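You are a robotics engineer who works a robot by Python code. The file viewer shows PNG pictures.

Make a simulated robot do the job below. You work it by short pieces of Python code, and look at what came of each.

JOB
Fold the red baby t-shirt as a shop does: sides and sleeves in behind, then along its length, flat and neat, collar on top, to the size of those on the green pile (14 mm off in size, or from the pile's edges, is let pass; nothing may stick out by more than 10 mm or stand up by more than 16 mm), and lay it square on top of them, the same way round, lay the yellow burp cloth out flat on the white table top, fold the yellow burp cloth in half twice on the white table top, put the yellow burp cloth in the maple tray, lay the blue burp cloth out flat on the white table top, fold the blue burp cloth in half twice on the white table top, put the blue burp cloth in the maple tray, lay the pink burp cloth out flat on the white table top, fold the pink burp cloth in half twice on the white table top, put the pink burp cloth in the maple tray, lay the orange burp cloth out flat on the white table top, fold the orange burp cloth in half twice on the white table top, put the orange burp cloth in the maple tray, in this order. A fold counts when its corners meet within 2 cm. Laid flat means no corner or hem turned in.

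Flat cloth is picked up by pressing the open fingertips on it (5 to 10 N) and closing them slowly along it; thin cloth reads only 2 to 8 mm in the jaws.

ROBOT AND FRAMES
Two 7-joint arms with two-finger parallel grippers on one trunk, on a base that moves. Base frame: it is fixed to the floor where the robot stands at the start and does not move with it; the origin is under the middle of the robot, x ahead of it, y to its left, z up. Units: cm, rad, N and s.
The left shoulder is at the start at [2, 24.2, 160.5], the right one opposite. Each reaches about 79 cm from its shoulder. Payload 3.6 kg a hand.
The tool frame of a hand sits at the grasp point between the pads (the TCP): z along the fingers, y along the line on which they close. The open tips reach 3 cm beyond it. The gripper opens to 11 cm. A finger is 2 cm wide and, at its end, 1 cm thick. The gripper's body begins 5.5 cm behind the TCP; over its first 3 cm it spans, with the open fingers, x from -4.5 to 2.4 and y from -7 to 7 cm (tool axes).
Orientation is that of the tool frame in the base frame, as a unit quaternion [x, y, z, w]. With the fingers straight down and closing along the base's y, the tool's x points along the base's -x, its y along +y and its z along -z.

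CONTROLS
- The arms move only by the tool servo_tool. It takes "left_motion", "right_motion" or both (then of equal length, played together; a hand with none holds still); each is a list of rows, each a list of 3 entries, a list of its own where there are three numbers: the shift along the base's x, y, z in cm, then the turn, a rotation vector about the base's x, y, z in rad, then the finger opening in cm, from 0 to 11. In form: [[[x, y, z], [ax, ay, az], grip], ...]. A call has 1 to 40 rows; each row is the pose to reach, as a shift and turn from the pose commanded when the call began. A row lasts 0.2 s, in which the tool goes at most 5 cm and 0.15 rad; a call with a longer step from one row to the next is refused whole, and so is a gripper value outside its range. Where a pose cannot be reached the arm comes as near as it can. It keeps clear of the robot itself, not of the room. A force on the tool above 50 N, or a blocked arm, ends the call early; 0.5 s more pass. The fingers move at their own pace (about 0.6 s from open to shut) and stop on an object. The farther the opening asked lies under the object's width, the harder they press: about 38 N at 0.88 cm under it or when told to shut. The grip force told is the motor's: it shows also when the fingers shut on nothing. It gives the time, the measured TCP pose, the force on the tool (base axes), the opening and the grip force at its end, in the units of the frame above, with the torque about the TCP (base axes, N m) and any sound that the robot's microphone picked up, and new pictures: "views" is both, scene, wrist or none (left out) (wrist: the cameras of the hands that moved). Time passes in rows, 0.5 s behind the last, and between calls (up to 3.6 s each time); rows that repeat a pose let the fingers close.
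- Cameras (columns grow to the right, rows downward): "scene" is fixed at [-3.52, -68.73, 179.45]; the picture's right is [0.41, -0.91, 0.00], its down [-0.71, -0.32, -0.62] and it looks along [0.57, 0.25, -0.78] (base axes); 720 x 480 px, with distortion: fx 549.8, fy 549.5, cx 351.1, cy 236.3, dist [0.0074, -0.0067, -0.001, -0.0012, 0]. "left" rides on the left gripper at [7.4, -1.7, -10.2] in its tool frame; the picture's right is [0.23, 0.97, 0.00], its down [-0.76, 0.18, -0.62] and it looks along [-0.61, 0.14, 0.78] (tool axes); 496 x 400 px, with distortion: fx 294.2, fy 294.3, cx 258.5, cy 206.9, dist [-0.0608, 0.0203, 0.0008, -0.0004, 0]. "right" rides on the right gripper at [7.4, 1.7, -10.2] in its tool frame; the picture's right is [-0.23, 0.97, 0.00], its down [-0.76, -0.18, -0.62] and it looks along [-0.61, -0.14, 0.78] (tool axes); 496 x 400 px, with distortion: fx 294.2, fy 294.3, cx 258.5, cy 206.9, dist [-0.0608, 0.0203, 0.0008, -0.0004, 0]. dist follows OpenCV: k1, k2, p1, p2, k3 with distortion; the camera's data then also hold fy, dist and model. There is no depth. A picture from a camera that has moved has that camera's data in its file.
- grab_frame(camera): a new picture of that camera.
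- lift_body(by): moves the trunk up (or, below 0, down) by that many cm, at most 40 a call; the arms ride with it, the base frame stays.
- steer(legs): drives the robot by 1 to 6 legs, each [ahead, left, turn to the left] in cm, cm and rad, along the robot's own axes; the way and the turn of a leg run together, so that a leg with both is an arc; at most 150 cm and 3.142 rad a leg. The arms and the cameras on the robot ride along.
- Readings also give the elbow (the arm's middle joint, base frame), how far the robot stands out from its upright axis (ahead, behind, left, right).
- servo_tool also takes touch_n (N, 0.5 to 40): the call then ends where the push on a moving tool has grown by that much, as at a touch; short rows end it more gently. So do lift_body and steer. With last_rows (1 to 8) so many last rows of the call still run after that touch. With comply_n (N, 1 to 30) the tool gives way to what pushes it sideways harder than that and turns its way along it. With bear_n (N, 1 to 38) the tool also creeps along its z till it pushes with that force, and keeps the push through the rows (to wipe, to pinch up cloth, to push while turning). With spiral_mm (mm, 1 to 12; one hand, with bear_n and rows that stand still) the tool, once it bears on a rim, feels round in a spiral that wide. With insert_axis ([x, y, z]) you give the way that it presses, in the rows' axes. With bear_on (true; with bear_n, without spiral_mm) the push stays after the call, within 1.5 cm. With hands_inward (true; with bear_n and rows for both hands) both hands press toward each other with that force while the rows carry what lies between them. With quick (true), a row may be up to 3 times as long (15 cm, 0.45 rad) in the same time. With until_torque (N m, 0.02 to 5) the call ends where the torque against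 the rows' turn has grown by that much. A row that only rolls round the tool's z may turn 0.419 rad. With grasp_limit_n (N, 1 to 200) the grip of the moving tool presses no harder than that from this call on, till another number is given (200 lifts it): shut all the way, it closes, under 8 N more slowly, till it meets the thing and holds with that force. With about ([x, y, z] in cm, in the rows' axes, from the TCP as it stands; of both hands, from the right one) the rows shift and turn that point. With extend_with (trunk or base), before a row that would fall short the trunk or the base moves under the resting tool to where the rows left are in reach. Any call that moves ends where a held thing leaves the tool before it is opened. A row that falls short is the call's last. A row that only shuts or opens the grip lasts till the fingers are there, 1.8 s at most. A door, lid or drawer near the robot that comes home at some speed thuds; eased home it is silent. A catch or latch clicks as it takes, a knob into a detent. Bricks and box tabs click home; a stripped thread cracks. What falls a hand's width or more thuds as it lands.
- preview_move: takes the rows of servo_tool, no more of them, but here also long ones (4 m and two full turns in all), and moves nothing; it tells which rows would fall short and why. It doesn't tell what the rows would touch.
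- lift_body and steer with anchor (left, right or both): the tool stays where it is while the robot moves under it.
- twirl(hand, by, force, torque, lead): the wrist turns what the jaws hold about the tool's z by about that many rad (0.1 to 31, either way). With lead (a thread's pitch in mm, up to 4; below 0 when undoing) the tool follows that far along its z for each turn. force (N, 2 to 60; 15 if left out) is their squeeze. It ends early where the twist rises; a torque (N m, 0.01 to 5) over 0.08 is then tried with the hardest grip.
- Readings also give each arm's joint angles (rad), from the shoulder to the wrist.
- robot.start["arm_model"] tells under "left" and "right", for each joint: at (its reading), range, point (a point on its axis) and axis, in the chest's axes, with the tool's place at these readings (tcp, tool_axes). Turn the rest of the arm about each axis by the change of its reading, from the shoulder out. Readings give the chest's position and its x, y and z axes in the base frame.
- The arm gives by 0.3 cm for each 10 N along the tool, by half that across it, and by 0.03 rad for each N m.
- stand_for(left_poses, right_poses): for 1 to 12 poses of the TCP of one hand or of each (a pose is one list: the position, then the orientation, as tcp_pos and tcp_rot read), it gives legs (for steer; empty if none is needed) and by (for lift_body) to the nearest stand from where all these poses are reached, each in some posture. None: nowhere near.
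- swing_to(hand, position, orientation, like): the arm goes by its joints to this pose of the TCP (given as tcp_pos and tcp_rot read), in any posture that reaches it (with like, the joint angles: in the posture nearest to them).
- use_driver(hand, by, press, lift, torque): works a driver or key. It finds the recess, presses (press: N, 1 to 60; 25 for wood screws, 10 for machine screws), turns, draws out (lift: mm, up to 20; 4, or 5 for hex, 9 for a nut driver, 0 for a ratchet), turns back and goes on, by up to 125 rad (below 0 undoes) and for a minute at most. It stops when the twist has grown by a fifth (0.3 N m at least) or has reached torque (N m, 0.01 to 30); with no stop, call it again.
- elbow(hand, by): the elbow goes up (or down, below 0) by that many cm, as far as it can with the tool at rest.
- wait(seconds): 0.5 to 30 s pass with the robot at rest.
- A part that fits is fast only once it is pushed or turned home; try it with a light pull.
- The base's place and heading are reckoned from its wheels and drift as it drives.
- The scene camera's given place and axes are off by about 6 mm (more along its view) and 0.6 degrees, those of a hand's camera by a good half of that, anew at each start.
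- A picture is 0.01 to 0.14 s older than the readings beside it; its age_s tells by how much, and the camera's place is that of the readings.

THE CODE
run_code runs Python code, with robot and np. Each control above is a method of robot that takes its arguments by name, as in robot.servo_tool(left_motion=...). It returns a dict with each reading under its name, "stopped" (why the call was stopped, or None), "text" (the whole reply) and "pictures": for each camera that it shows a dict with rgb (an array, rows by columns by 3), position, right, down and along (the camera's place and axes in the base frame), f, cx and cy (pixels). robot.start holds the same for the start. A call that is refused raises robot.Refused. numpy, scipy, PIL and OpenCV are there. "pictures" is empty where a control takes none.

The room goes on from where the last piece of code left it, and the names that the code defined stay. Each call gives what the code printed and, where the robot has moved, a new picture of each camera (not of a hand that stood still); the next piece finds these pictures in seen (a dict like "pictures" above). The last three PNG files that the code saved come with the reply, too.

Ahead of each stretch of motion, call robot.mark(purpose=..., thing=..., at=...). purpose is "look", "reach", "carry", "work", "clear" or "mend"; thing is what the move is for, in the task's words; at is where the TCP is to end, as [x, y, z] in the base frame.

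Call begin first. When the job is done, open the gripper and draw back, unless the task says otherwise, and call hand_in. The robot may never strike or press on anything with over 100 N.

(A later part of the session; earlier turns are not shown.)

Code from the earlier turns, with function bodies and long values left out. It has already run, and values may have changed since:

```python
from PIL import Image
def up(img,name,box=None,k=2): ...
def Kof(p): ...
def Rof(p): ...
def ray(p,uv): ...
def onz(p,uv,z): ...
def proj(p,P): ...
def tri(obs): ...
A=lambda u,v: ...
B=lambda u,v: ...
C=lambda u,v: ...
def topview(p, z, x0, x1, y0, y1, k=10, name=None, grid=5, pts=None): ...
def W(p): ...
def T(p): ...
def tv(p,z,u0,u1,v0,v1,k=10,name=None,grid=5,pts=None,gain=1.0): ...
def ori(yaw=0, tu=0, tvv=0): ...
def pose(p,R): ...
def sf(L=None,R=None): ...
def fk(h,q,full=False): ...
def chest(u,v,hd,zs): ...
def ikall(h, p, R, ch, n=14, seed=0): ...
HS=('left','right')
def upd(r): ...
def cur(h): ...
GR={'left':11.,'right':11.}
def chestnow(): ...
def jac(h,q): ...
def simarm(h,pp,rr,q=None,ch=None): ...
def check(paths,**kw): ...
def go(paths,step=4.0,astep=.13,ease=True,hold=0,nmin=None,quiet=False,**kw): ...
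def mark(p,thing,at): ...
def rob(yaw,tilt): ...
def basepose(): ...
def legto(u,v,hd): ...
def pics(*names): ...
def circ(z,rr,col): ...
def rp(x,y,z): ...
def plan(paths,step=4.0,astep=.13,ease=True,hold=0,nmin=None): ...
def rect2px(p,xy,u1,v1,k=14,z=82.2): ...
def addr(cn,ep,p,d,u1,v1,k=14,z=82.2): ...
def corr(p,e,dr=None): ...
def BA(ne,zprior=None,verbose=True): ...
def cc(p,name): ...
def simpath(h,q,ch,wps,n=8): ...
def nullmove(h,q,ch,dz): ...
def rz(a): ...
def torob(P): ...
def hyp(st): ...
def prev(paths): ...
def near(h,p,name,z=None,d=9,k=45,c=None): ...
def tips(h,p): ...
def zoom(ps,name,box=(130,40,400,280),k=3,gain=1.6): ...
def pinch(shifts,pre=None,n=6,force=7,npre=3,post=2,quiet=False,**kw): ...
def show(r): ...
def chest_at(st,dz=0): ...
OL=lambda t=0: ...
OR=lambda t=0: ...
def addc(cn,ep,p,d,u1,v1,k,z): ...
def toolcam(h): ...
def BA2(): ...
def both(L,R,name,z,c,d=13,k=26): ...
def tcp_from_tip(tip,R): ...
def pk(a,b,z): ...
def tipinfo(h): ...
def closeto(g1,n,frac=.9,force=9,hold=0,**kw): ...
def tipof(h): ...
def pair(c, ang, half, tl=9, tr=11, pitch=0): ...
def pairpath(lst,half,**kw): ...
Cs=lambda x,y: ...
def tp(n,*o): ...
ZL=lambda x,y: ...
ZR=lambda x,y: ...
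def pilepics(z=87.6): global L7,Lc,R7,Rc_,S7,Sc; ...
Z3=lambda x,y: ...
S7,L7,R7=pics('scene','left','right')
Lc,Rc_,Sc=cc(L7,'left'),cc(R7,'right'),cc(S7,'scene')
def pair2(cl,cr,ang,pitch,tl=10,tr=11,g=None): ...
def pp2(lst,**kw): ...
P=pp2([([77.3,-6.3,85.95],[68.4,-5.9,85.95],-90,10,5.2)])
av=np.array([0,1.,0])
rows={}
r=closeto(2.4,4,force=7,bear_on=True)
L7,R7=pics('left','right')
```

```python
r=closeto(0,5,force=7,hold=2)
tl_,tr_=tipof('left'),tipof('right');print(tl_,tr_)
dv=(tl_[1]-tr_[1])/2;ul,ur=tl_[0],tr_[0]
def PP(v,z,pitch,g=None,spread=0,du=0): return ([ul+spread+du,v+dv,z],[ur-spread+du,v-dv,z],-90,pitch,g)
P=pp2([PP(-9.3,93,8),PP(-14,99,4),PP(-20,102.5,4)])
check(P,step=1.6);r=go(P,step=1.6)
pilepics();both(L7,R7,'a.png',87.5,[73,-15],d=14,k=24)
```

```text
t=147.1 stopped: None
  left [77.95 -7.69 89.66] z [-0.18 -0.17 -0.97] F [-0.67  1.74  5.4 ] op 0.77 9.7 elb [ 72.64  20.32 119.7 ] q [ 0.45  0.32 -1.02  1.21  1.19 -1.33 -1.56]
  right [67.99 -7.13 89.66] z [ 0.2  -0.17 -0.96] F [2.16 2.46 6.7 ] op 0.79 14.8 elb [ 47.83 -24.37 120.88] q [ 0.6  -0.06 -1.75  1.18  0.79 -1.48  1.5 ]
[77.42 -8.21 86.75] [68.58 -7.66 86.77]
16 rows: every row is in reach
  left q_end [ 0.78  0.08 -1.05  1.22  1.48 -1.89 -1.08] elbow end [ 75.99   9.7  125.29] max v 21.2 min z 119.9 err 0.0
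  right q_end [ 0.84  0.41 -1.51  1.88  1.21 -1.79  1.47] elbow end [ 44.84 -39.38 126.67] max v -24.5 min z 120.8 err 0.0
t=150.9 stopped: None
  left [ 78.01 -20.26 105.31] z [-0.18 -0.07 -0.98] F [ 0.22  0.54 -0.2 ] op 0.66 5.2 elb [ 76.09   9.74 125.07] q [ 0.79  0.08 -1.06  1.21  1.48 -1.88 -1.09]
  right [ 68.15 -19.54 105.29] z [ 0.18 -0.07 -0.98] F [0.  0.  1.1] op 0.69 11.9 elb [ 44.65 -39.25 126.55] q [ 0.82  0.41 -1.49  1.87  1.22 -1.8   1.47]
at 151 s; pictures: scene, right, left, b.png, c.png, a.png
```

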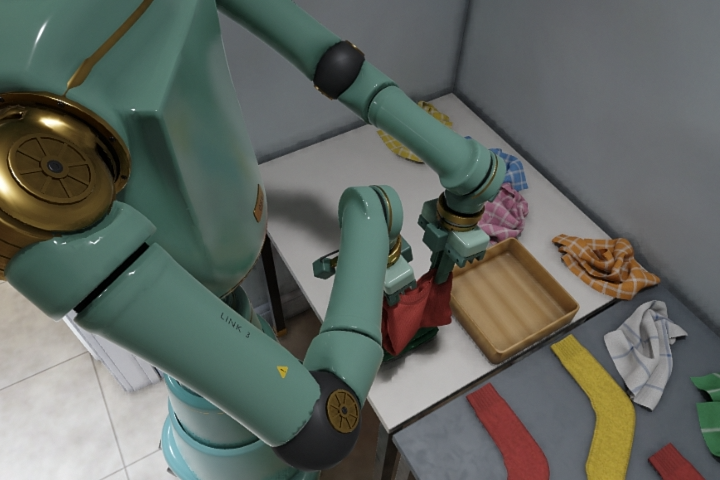

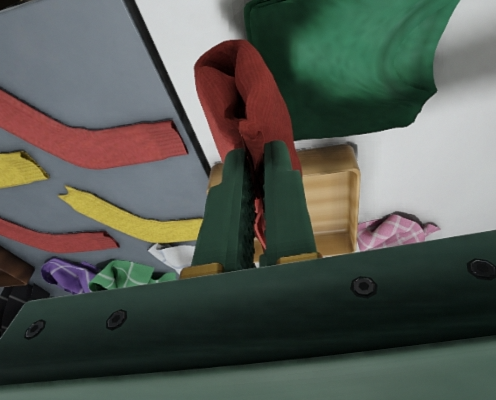

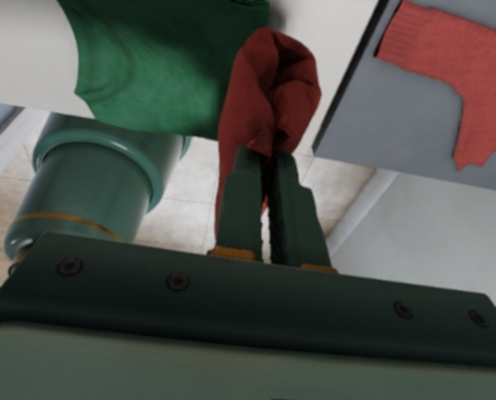

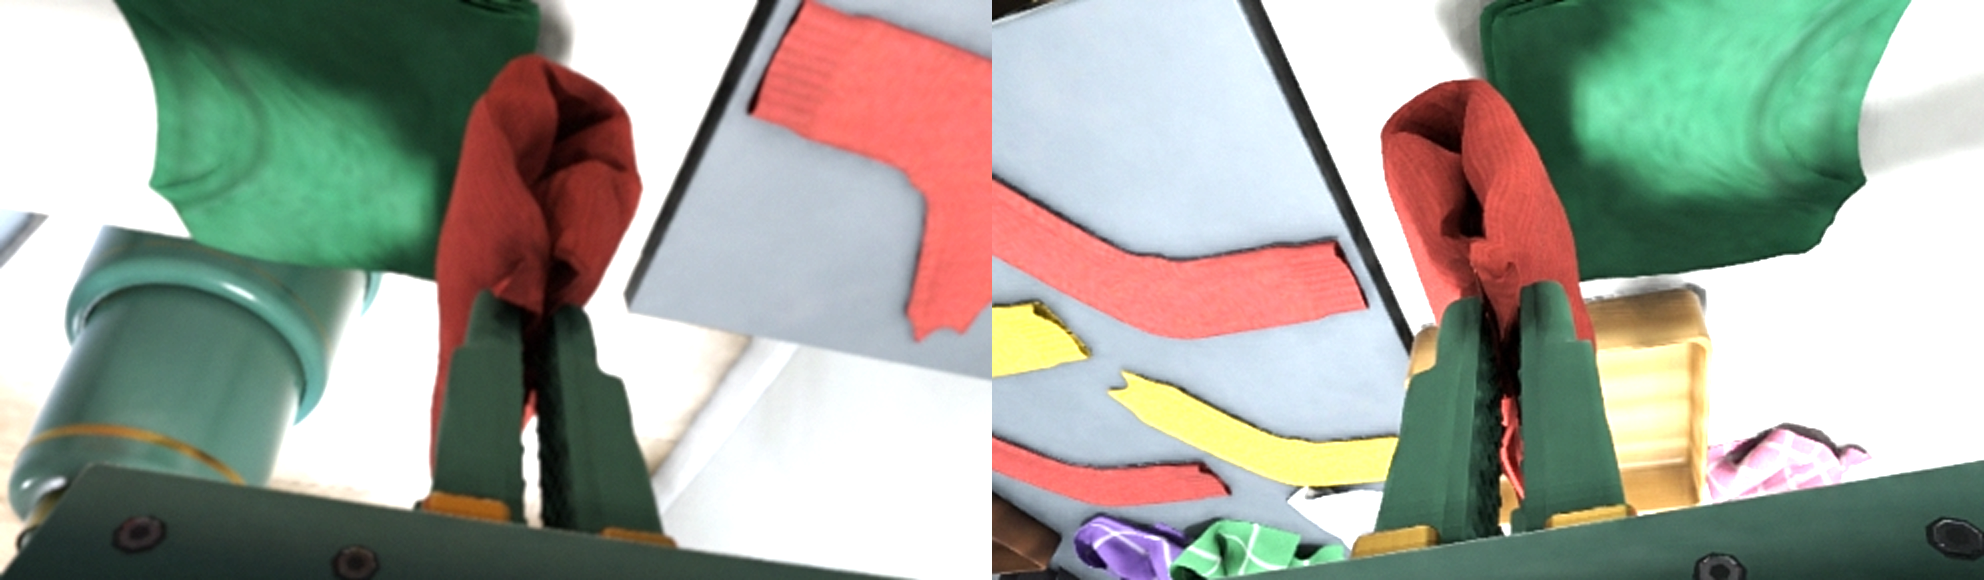

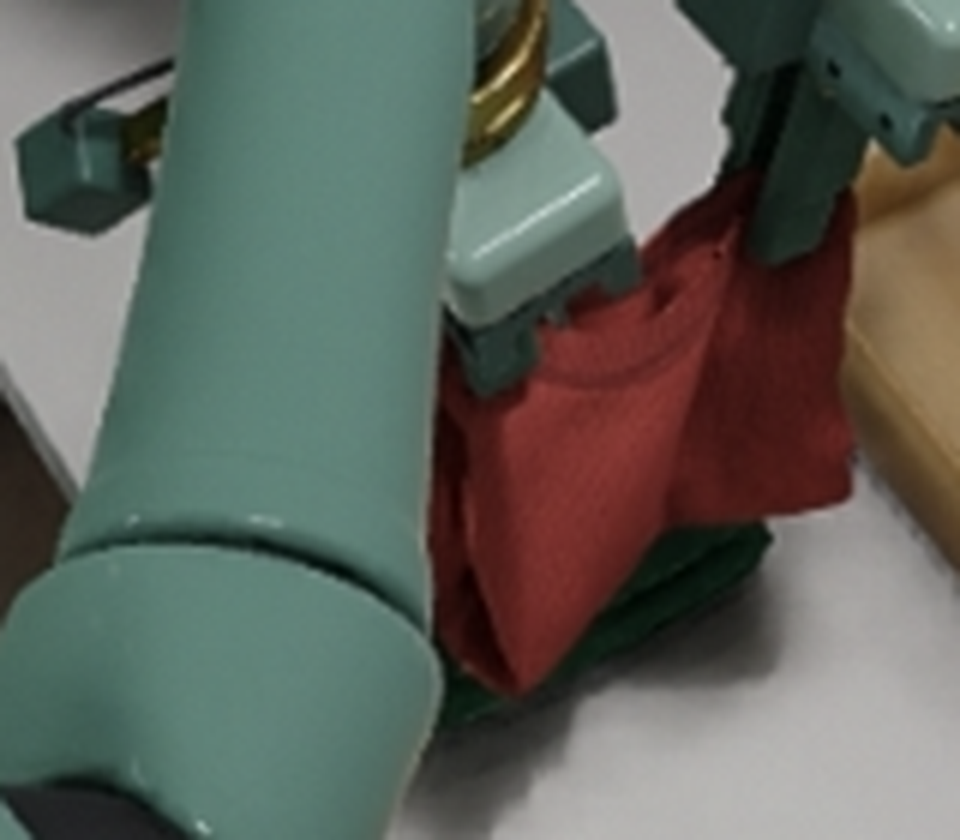

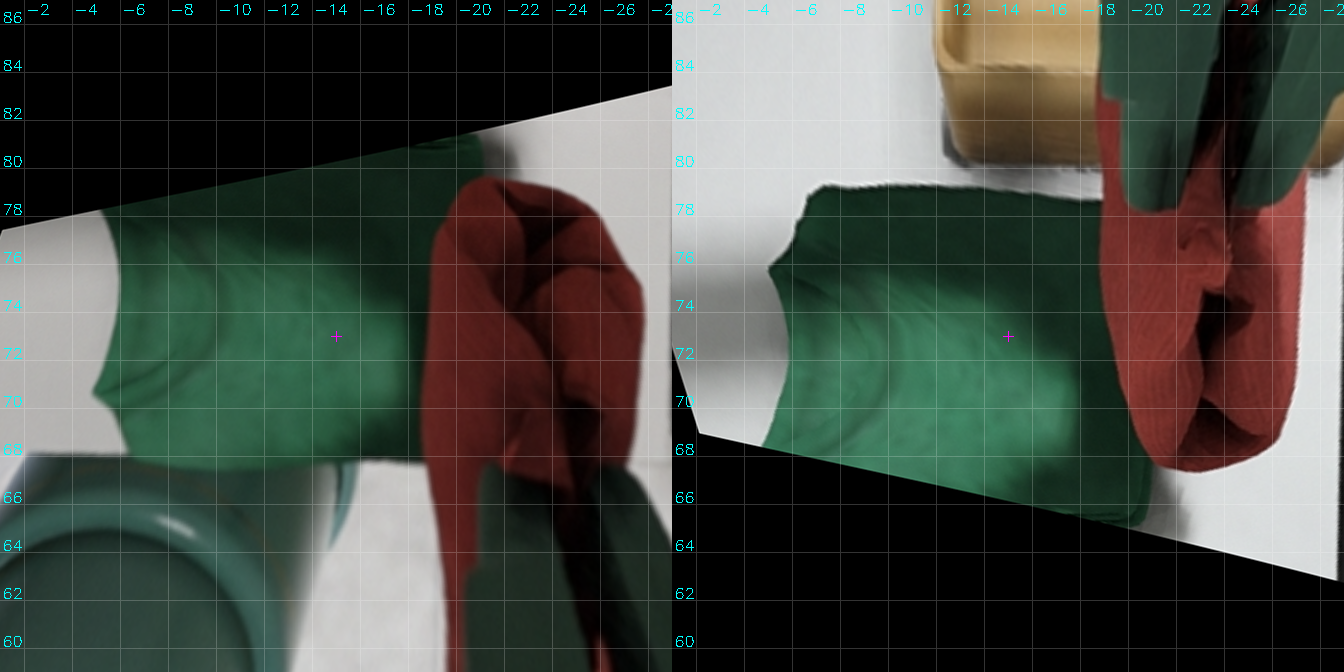

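```python
P=pp2([PP(-23.5,101.5,4,spread=.55,du=.3)])
r=go(P,step=1.0)
pilepics();both(L7,R7,'a.png',88.5,[73,-20],d=14,k=24)
```

```text
t=153.0 stopped: None
  left [ 78.64 -23.43 104.32] z [-0.17 -0.07 -0.98] F [-2.1   0.32  0.2 ] op 0.66 4.6 elb [ 74.74   5.4  127.05] q [ 0.85 -0.05 -1.05  0.96  1.42 -1.78 -1.21]
  right [ 67.54 -23.11 104.23] z [ 0.19 -0.07 -0.98] F [1.62 0.33 0.1 ] op 0.69 11.2 elb [ 42.74 -40.97 126.68] q [ 0.81  0.49 -1.48  1.86  1.18 -1.71  1.35]
at 154 s; pictures: scene, right, left, b.png, c.png, a.png
```

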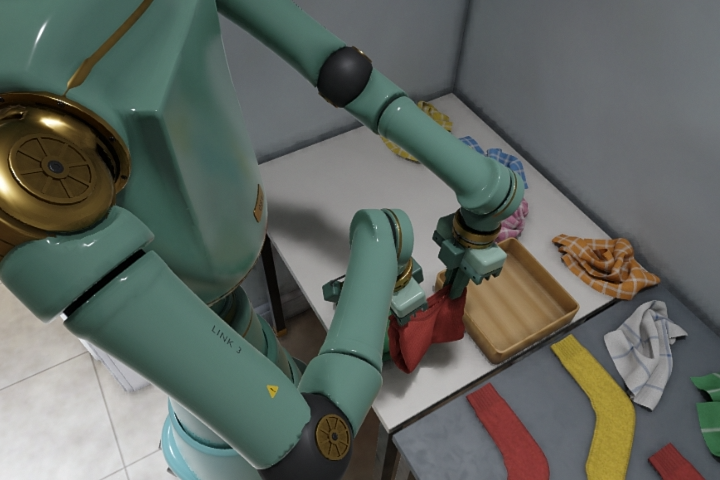

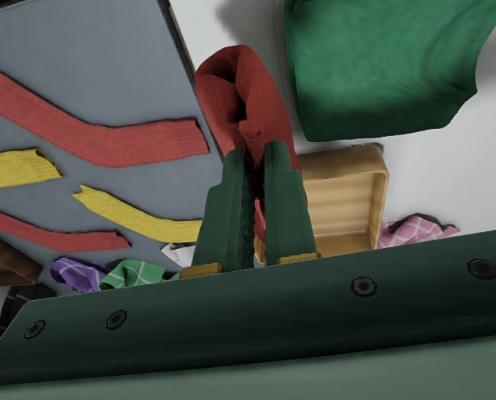

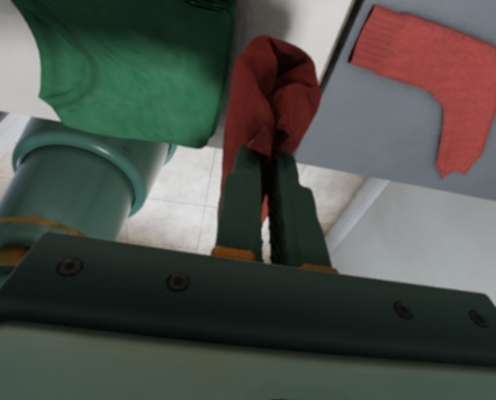

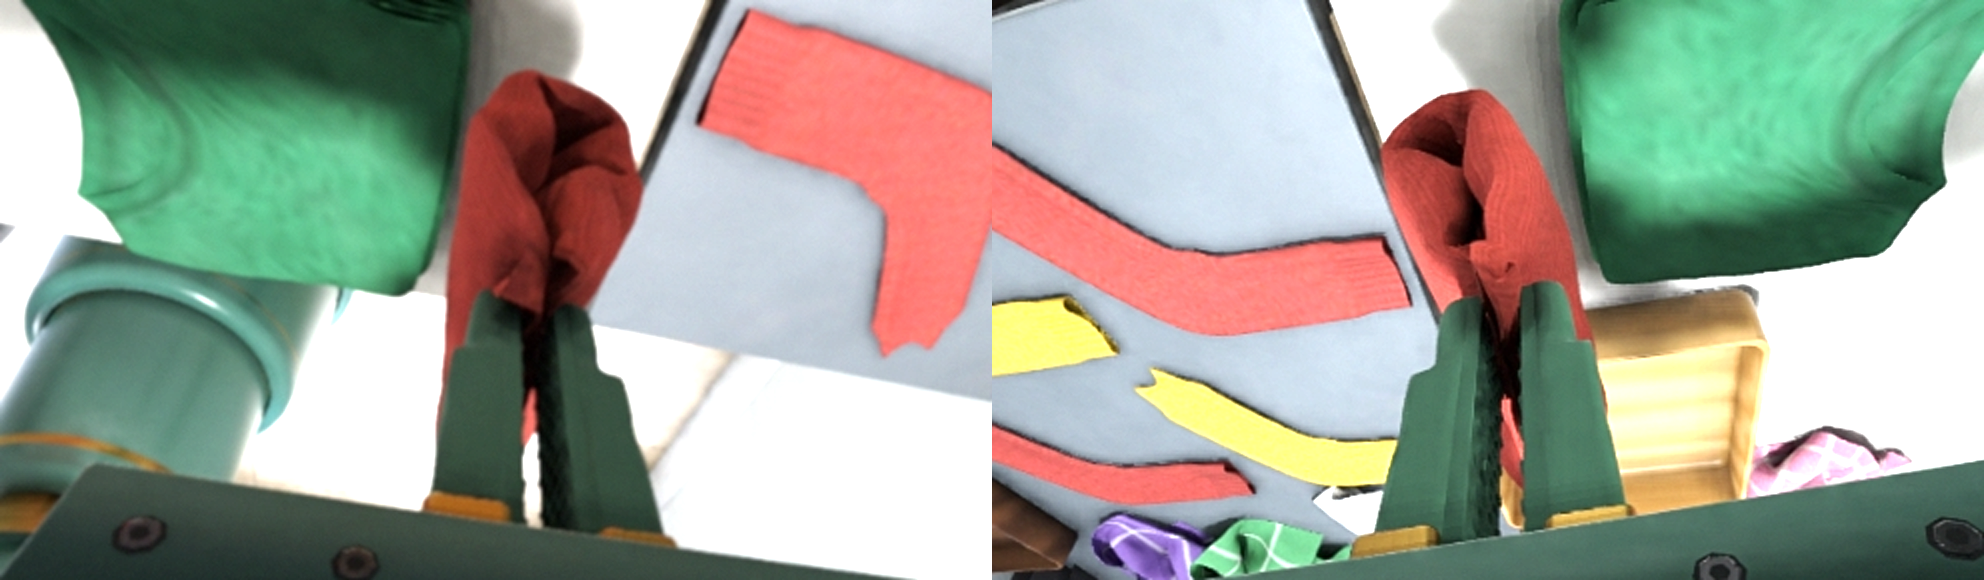

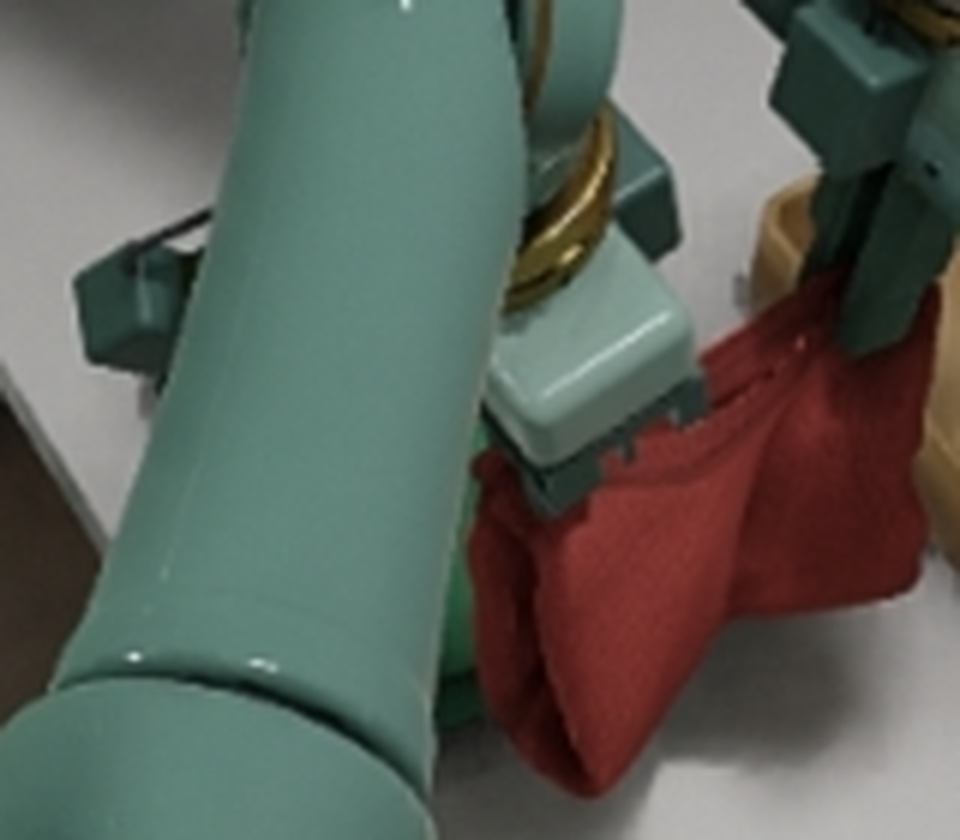

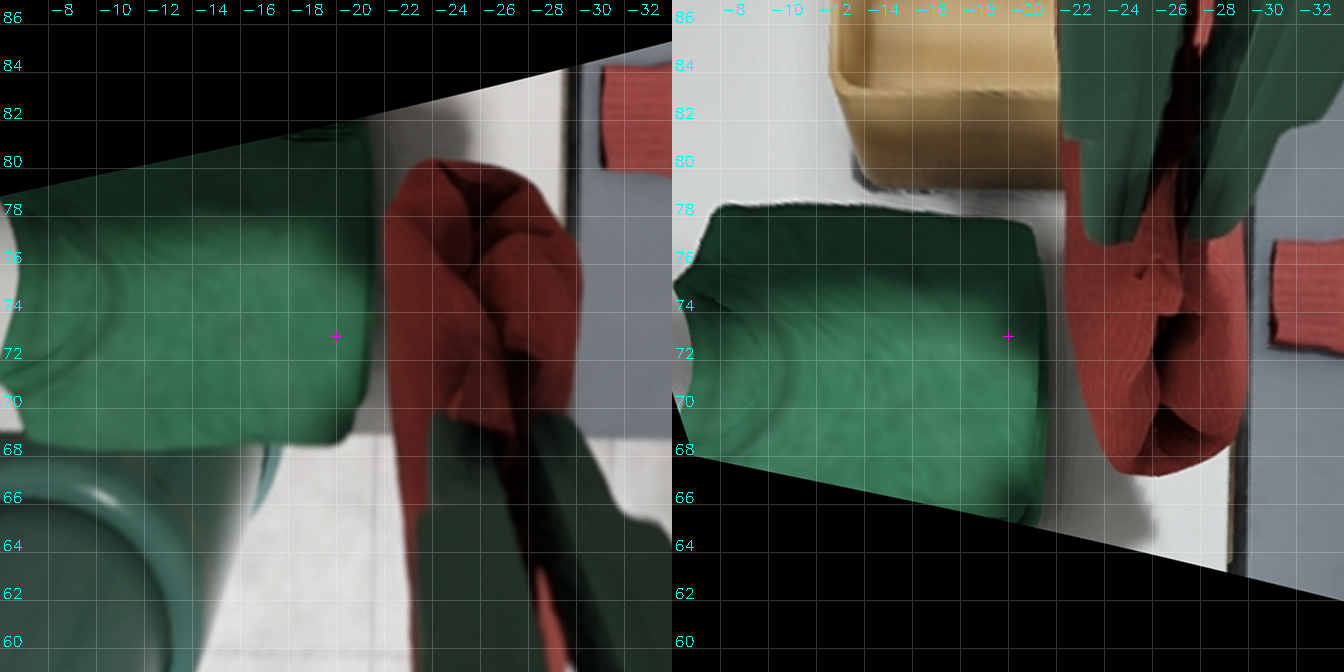

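```python
P=pp2([PP(-23.4,97,4,spread=.3,du=.2),PP(-18.5,95.3,8,spread=.3,du=.1),PP(-13.5,93.0,12,spread=.3,du=.1),PP(-10.3,90.2,15,spread=.3,du=.1)])
check(P,step=1.2,astep=.08);r=go(P,step=1.2,astep=.08)
pilepics()
```

```text
19 rows: every row is in reach
  left q_end [ 0.47  0.37 -1.03  1.33  1.22 -1.32 -1.52] elbow end [ 73.83  21.34 120.52] max v 21.3 min z 120.5 err 0.0
  right q_end [ 0.59 -0.01 -1.67  1.33  0.82 -1.73  1.55] elbow end [ 47.34 -25.88 120.5 ] max v -25.9 min z 120.5 err 0.0
t=158.0 stopped: None
  left [78.45 -9.91 93.19] z [-0.17 -0.25 -0.95] F [-0.82 -0.23  0.  ] op 0.66 5.5 elb [ 74.06  20.96 120.62] q [ 0.48  0.36 -1.03  1.33  1.23 -1.33 -1.51]
  right [67.8  -9.36 93.12] z [ 0.19 -0.25 -0.95] F [0.28 0.46 0.2 ] op 0.68 11.0 elb [ 47.52 -25.89 120.53] q [ 0.59  0.   -1.66  1.34  0.82 -1.72  1.54]
at 160 s; pictures: scene, right, left, b.png, c.png, a.png
```

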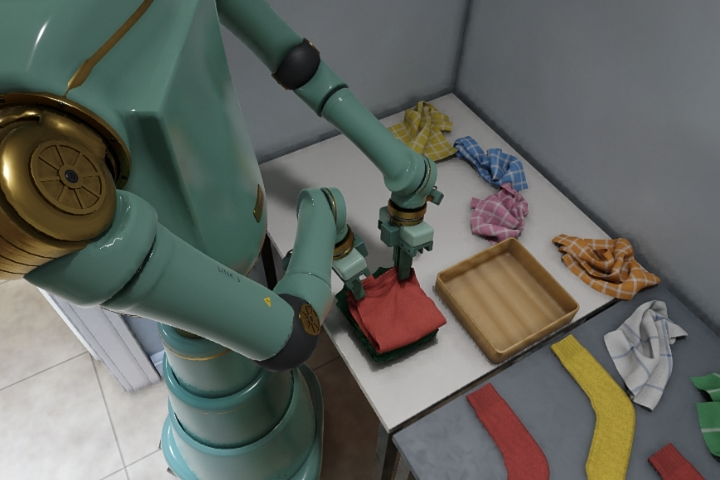

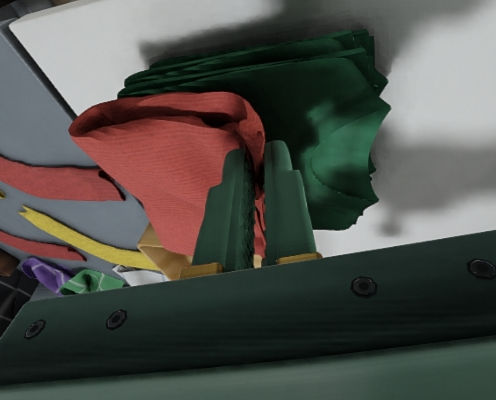

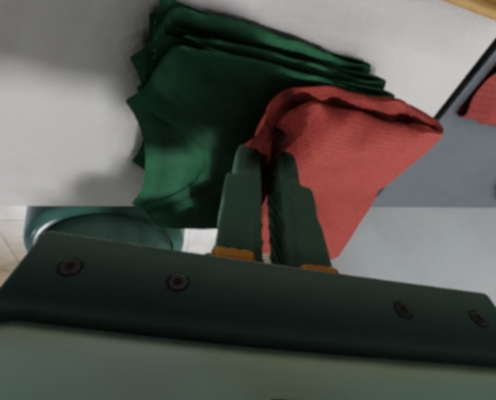

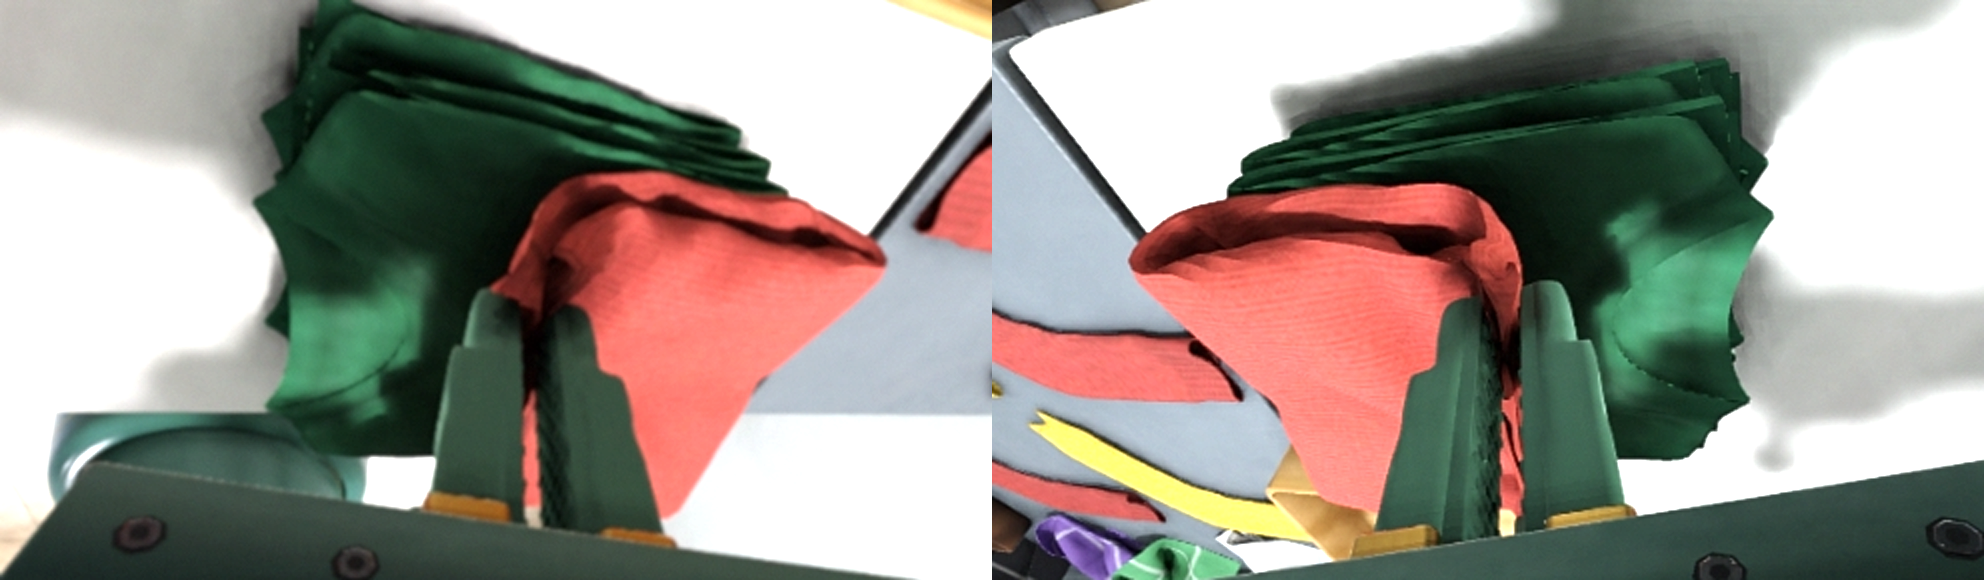

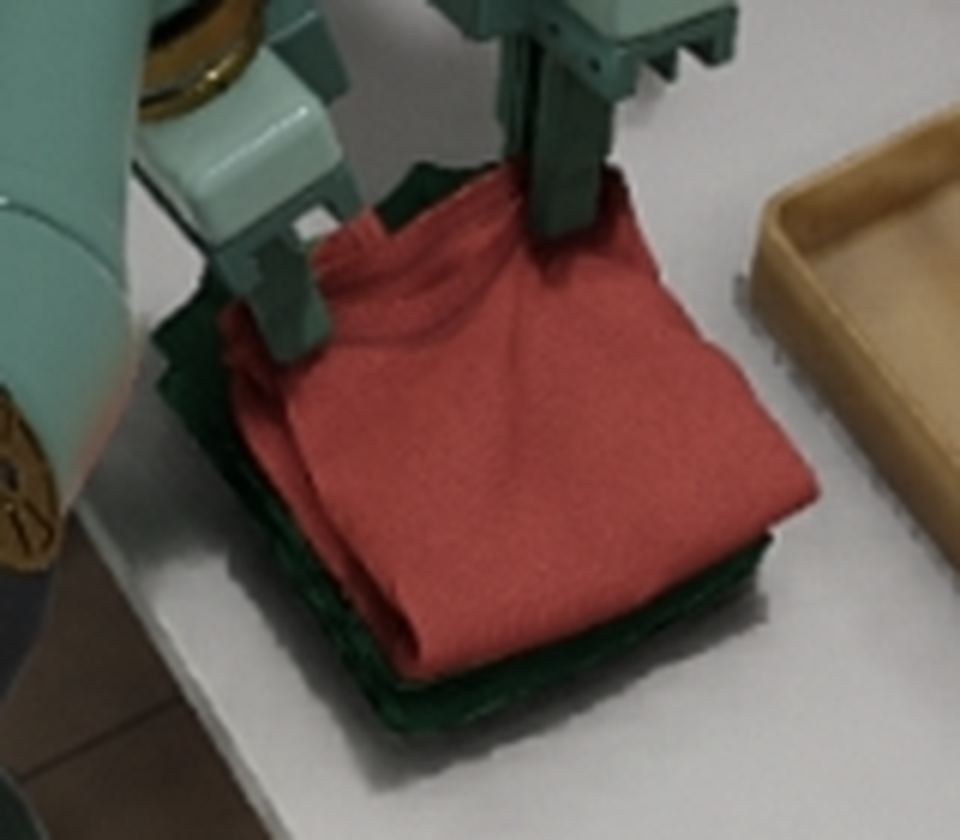

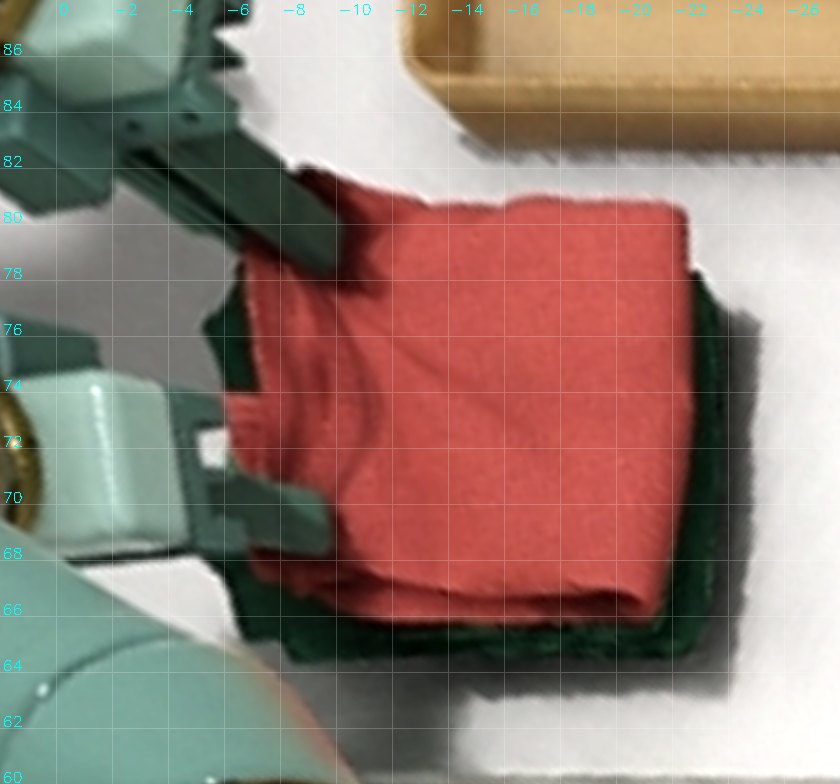

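```python
P=pp2([([ul+.35,-8.9,89.0],[ur-.2,-8.9,89.0],-90,15),([ul+.35,-8.0,88.0],[ur-.2,-8.3,88.0],-90,15)])
check(P,step=.7);r=go(P,step=.7)
pilepics()
```

```text
8 rows: every row is in reach
  left q_end [ 0.43  0.4  -1.02  1.31  1.21 -1.25 -1.59] elbow end [ 73.12  23.   120.1 ] max v 23.0 min z 120.1 err 0.0
  right q_end [ 0.57 -0.08 -1.69  1.19  0.77 -1.64  1.53] elbow end [ 47.59 -23.43 120.19] max v -23.4 min z 120.2 err 0.0
t=161.9 stopped: None
  left [78.18 -7.08 90.64] z [-0.18 -0.26 -0.95] F [-0.11 -0.7  -0.3 ] op 0.65 5.6 elb [ 73.08  23.32 119.87] q [ 0.42  0.41 -1.02  1.31  1.21 -1.24 -1.6 ]
  right [67.97 -7.47 90.79] z [ 0.19 -0.27 -0.94] F [ 0.   0.  -0.1] op 0.71 11.2 elb [ 47.87 -23.44 120.39] q [ 0.57 -0.09 -1.71  1.19  0.78 -1.64  1.54]
at 162 s; pictures: scene, right, left, b.png, c.png, a.png
```

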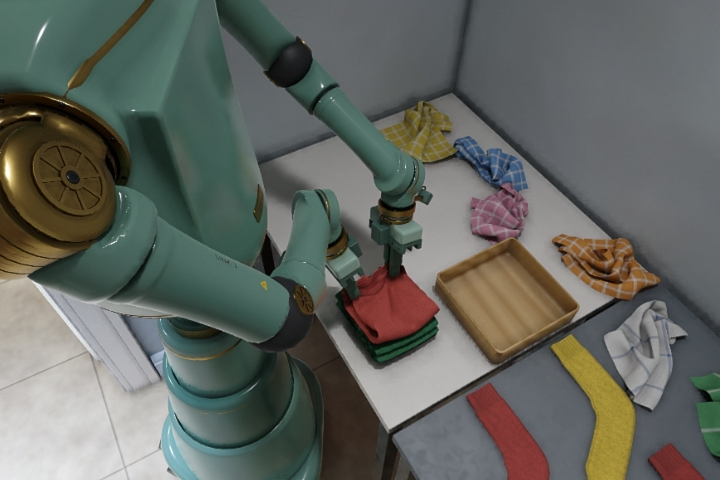

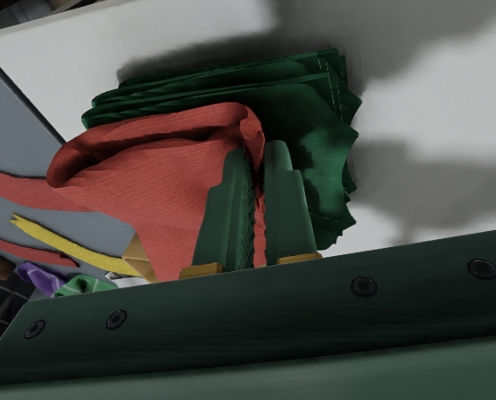

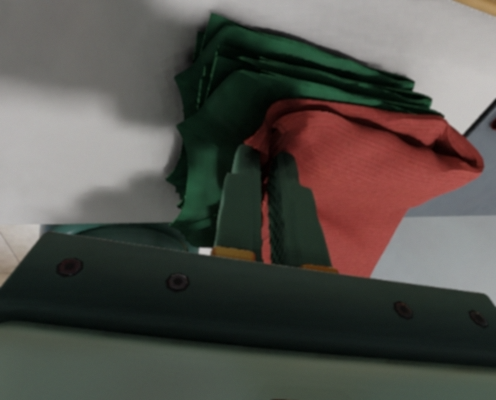

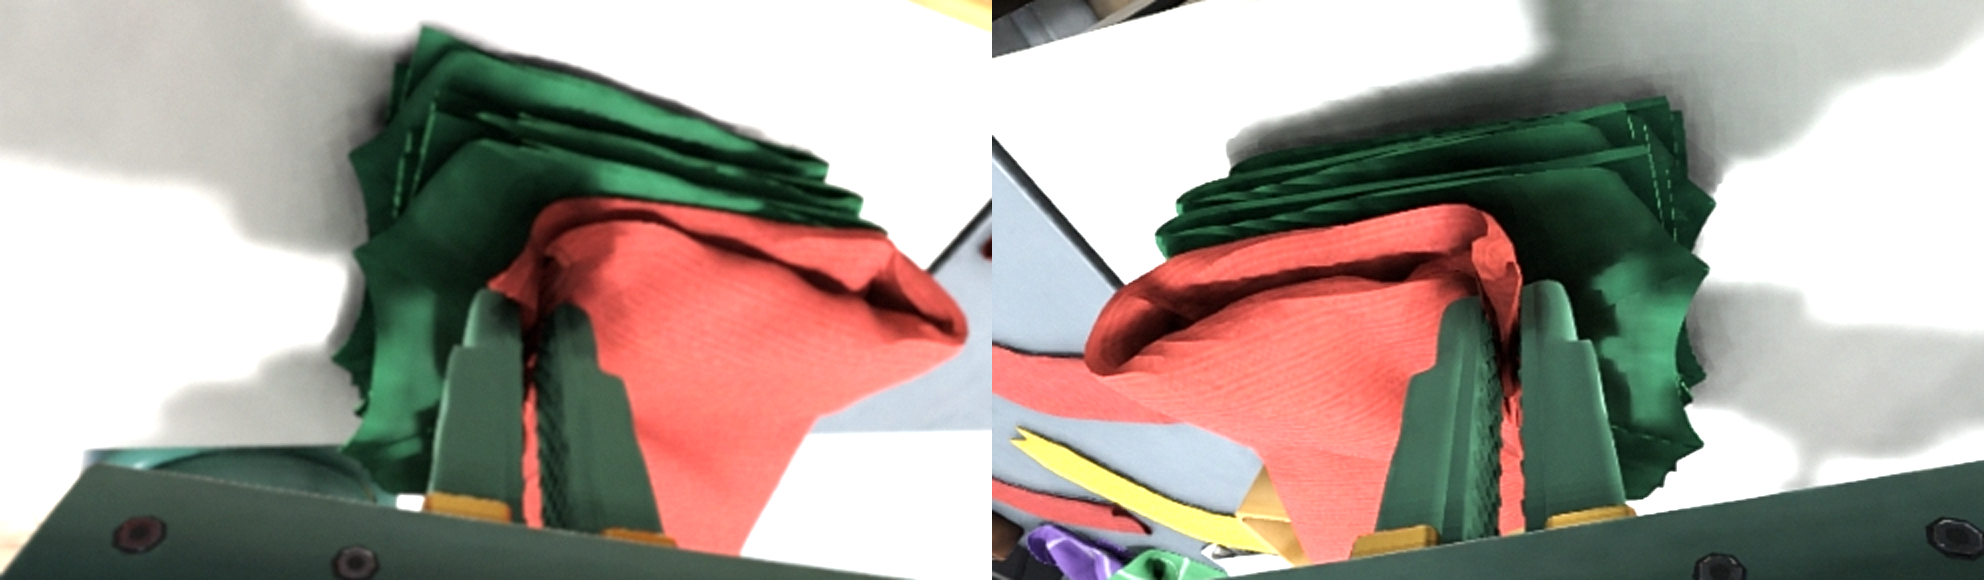

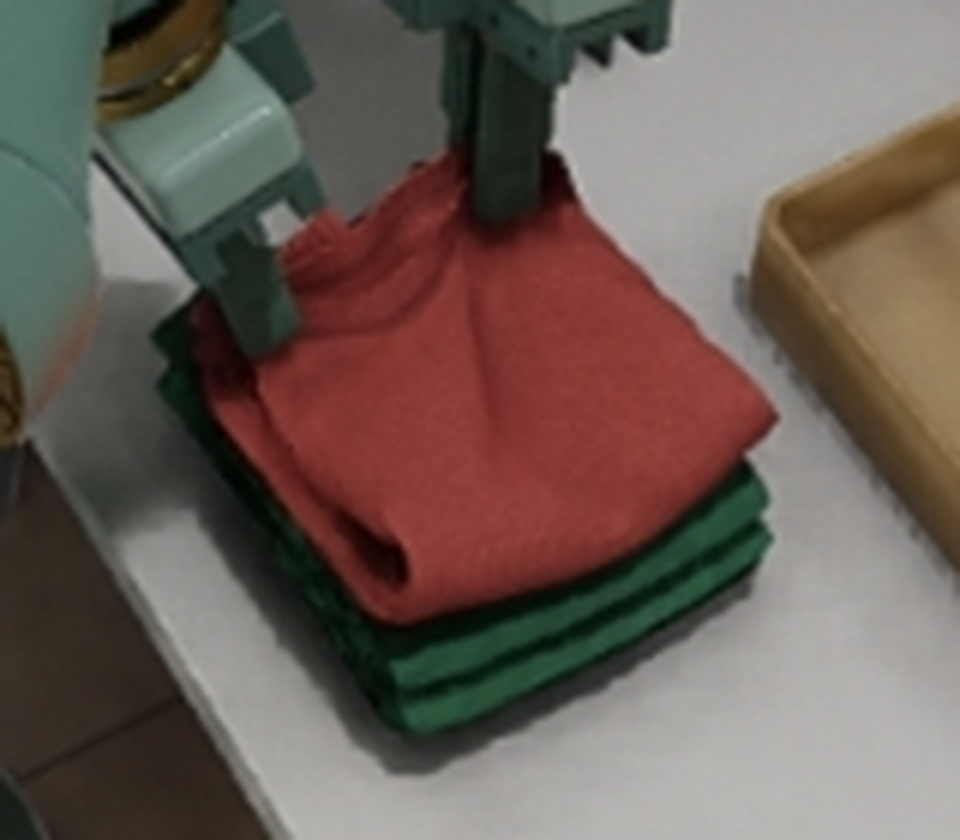

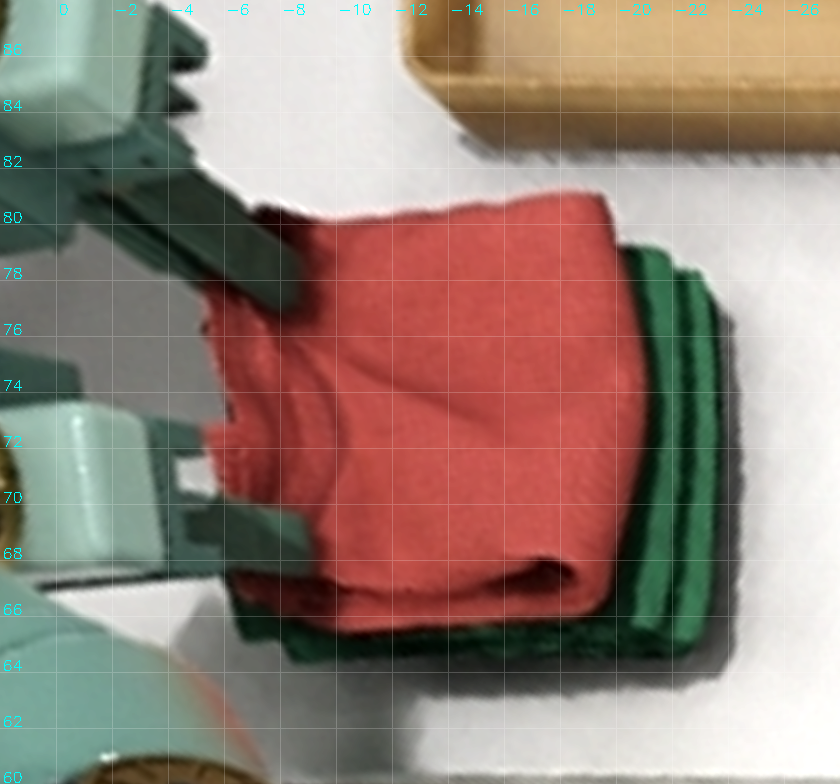

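```python
P=pp2([([ul+.3,-9.1,87.8],[ur-.15,-9.5,87.8],-90,15)])
r=go(P,step=.5,ease=False,hold=1,quiet=True)
Sx=pics('scene')[0]
P=pp2([([ul+.3,-7.7,87.8],[ur-.15,-8.1,87.8],-90,13,3.2),([ul+.3,-6.0,88.1],[ur-.15,-6.4,88.1],-90,10,3.2),([ul+.3,-4.8,91.5],[ur-.15,-5.0,91.5],-90,5,3.2)])
r=go(P,step=[.4,.7,1.5],ease=False)
pilepics()
Image.fromarray(np.hstack([tv(cc(Sx,'scene'),87.6,60,88,-28,2,24,grid=2,gain=1.4),tv(Sc,87.6,60,88,-28,2,24,grid=2,gain=1.4)])).save('a.png')
```

```text
t=165.3 stopped: None
  left [78.36 -4.62 94.26] z [-0.17 -0.09 -0.98] F [-0.28  0.54 -0.1 ] op 3.15 0.1 elb [ 75.01  23.74 121.66] q [ 0.48  0.47 -1.07  1.47  1.3  -1.55 -1.33]
  right [67.98 -4.8  94.33] z [ 0.19 -0.09 -0.98] F [-1.12  0.17 -0.6 ] op 3.22 0.0 elb [ 47.86 -25.65 120.5 ] q [ 0.6  -0.02 -1.65  1.38  0.87 -1.62  1.52]
at 165 s; pictures: scene, right, left, b.png, c.png, a.png
```

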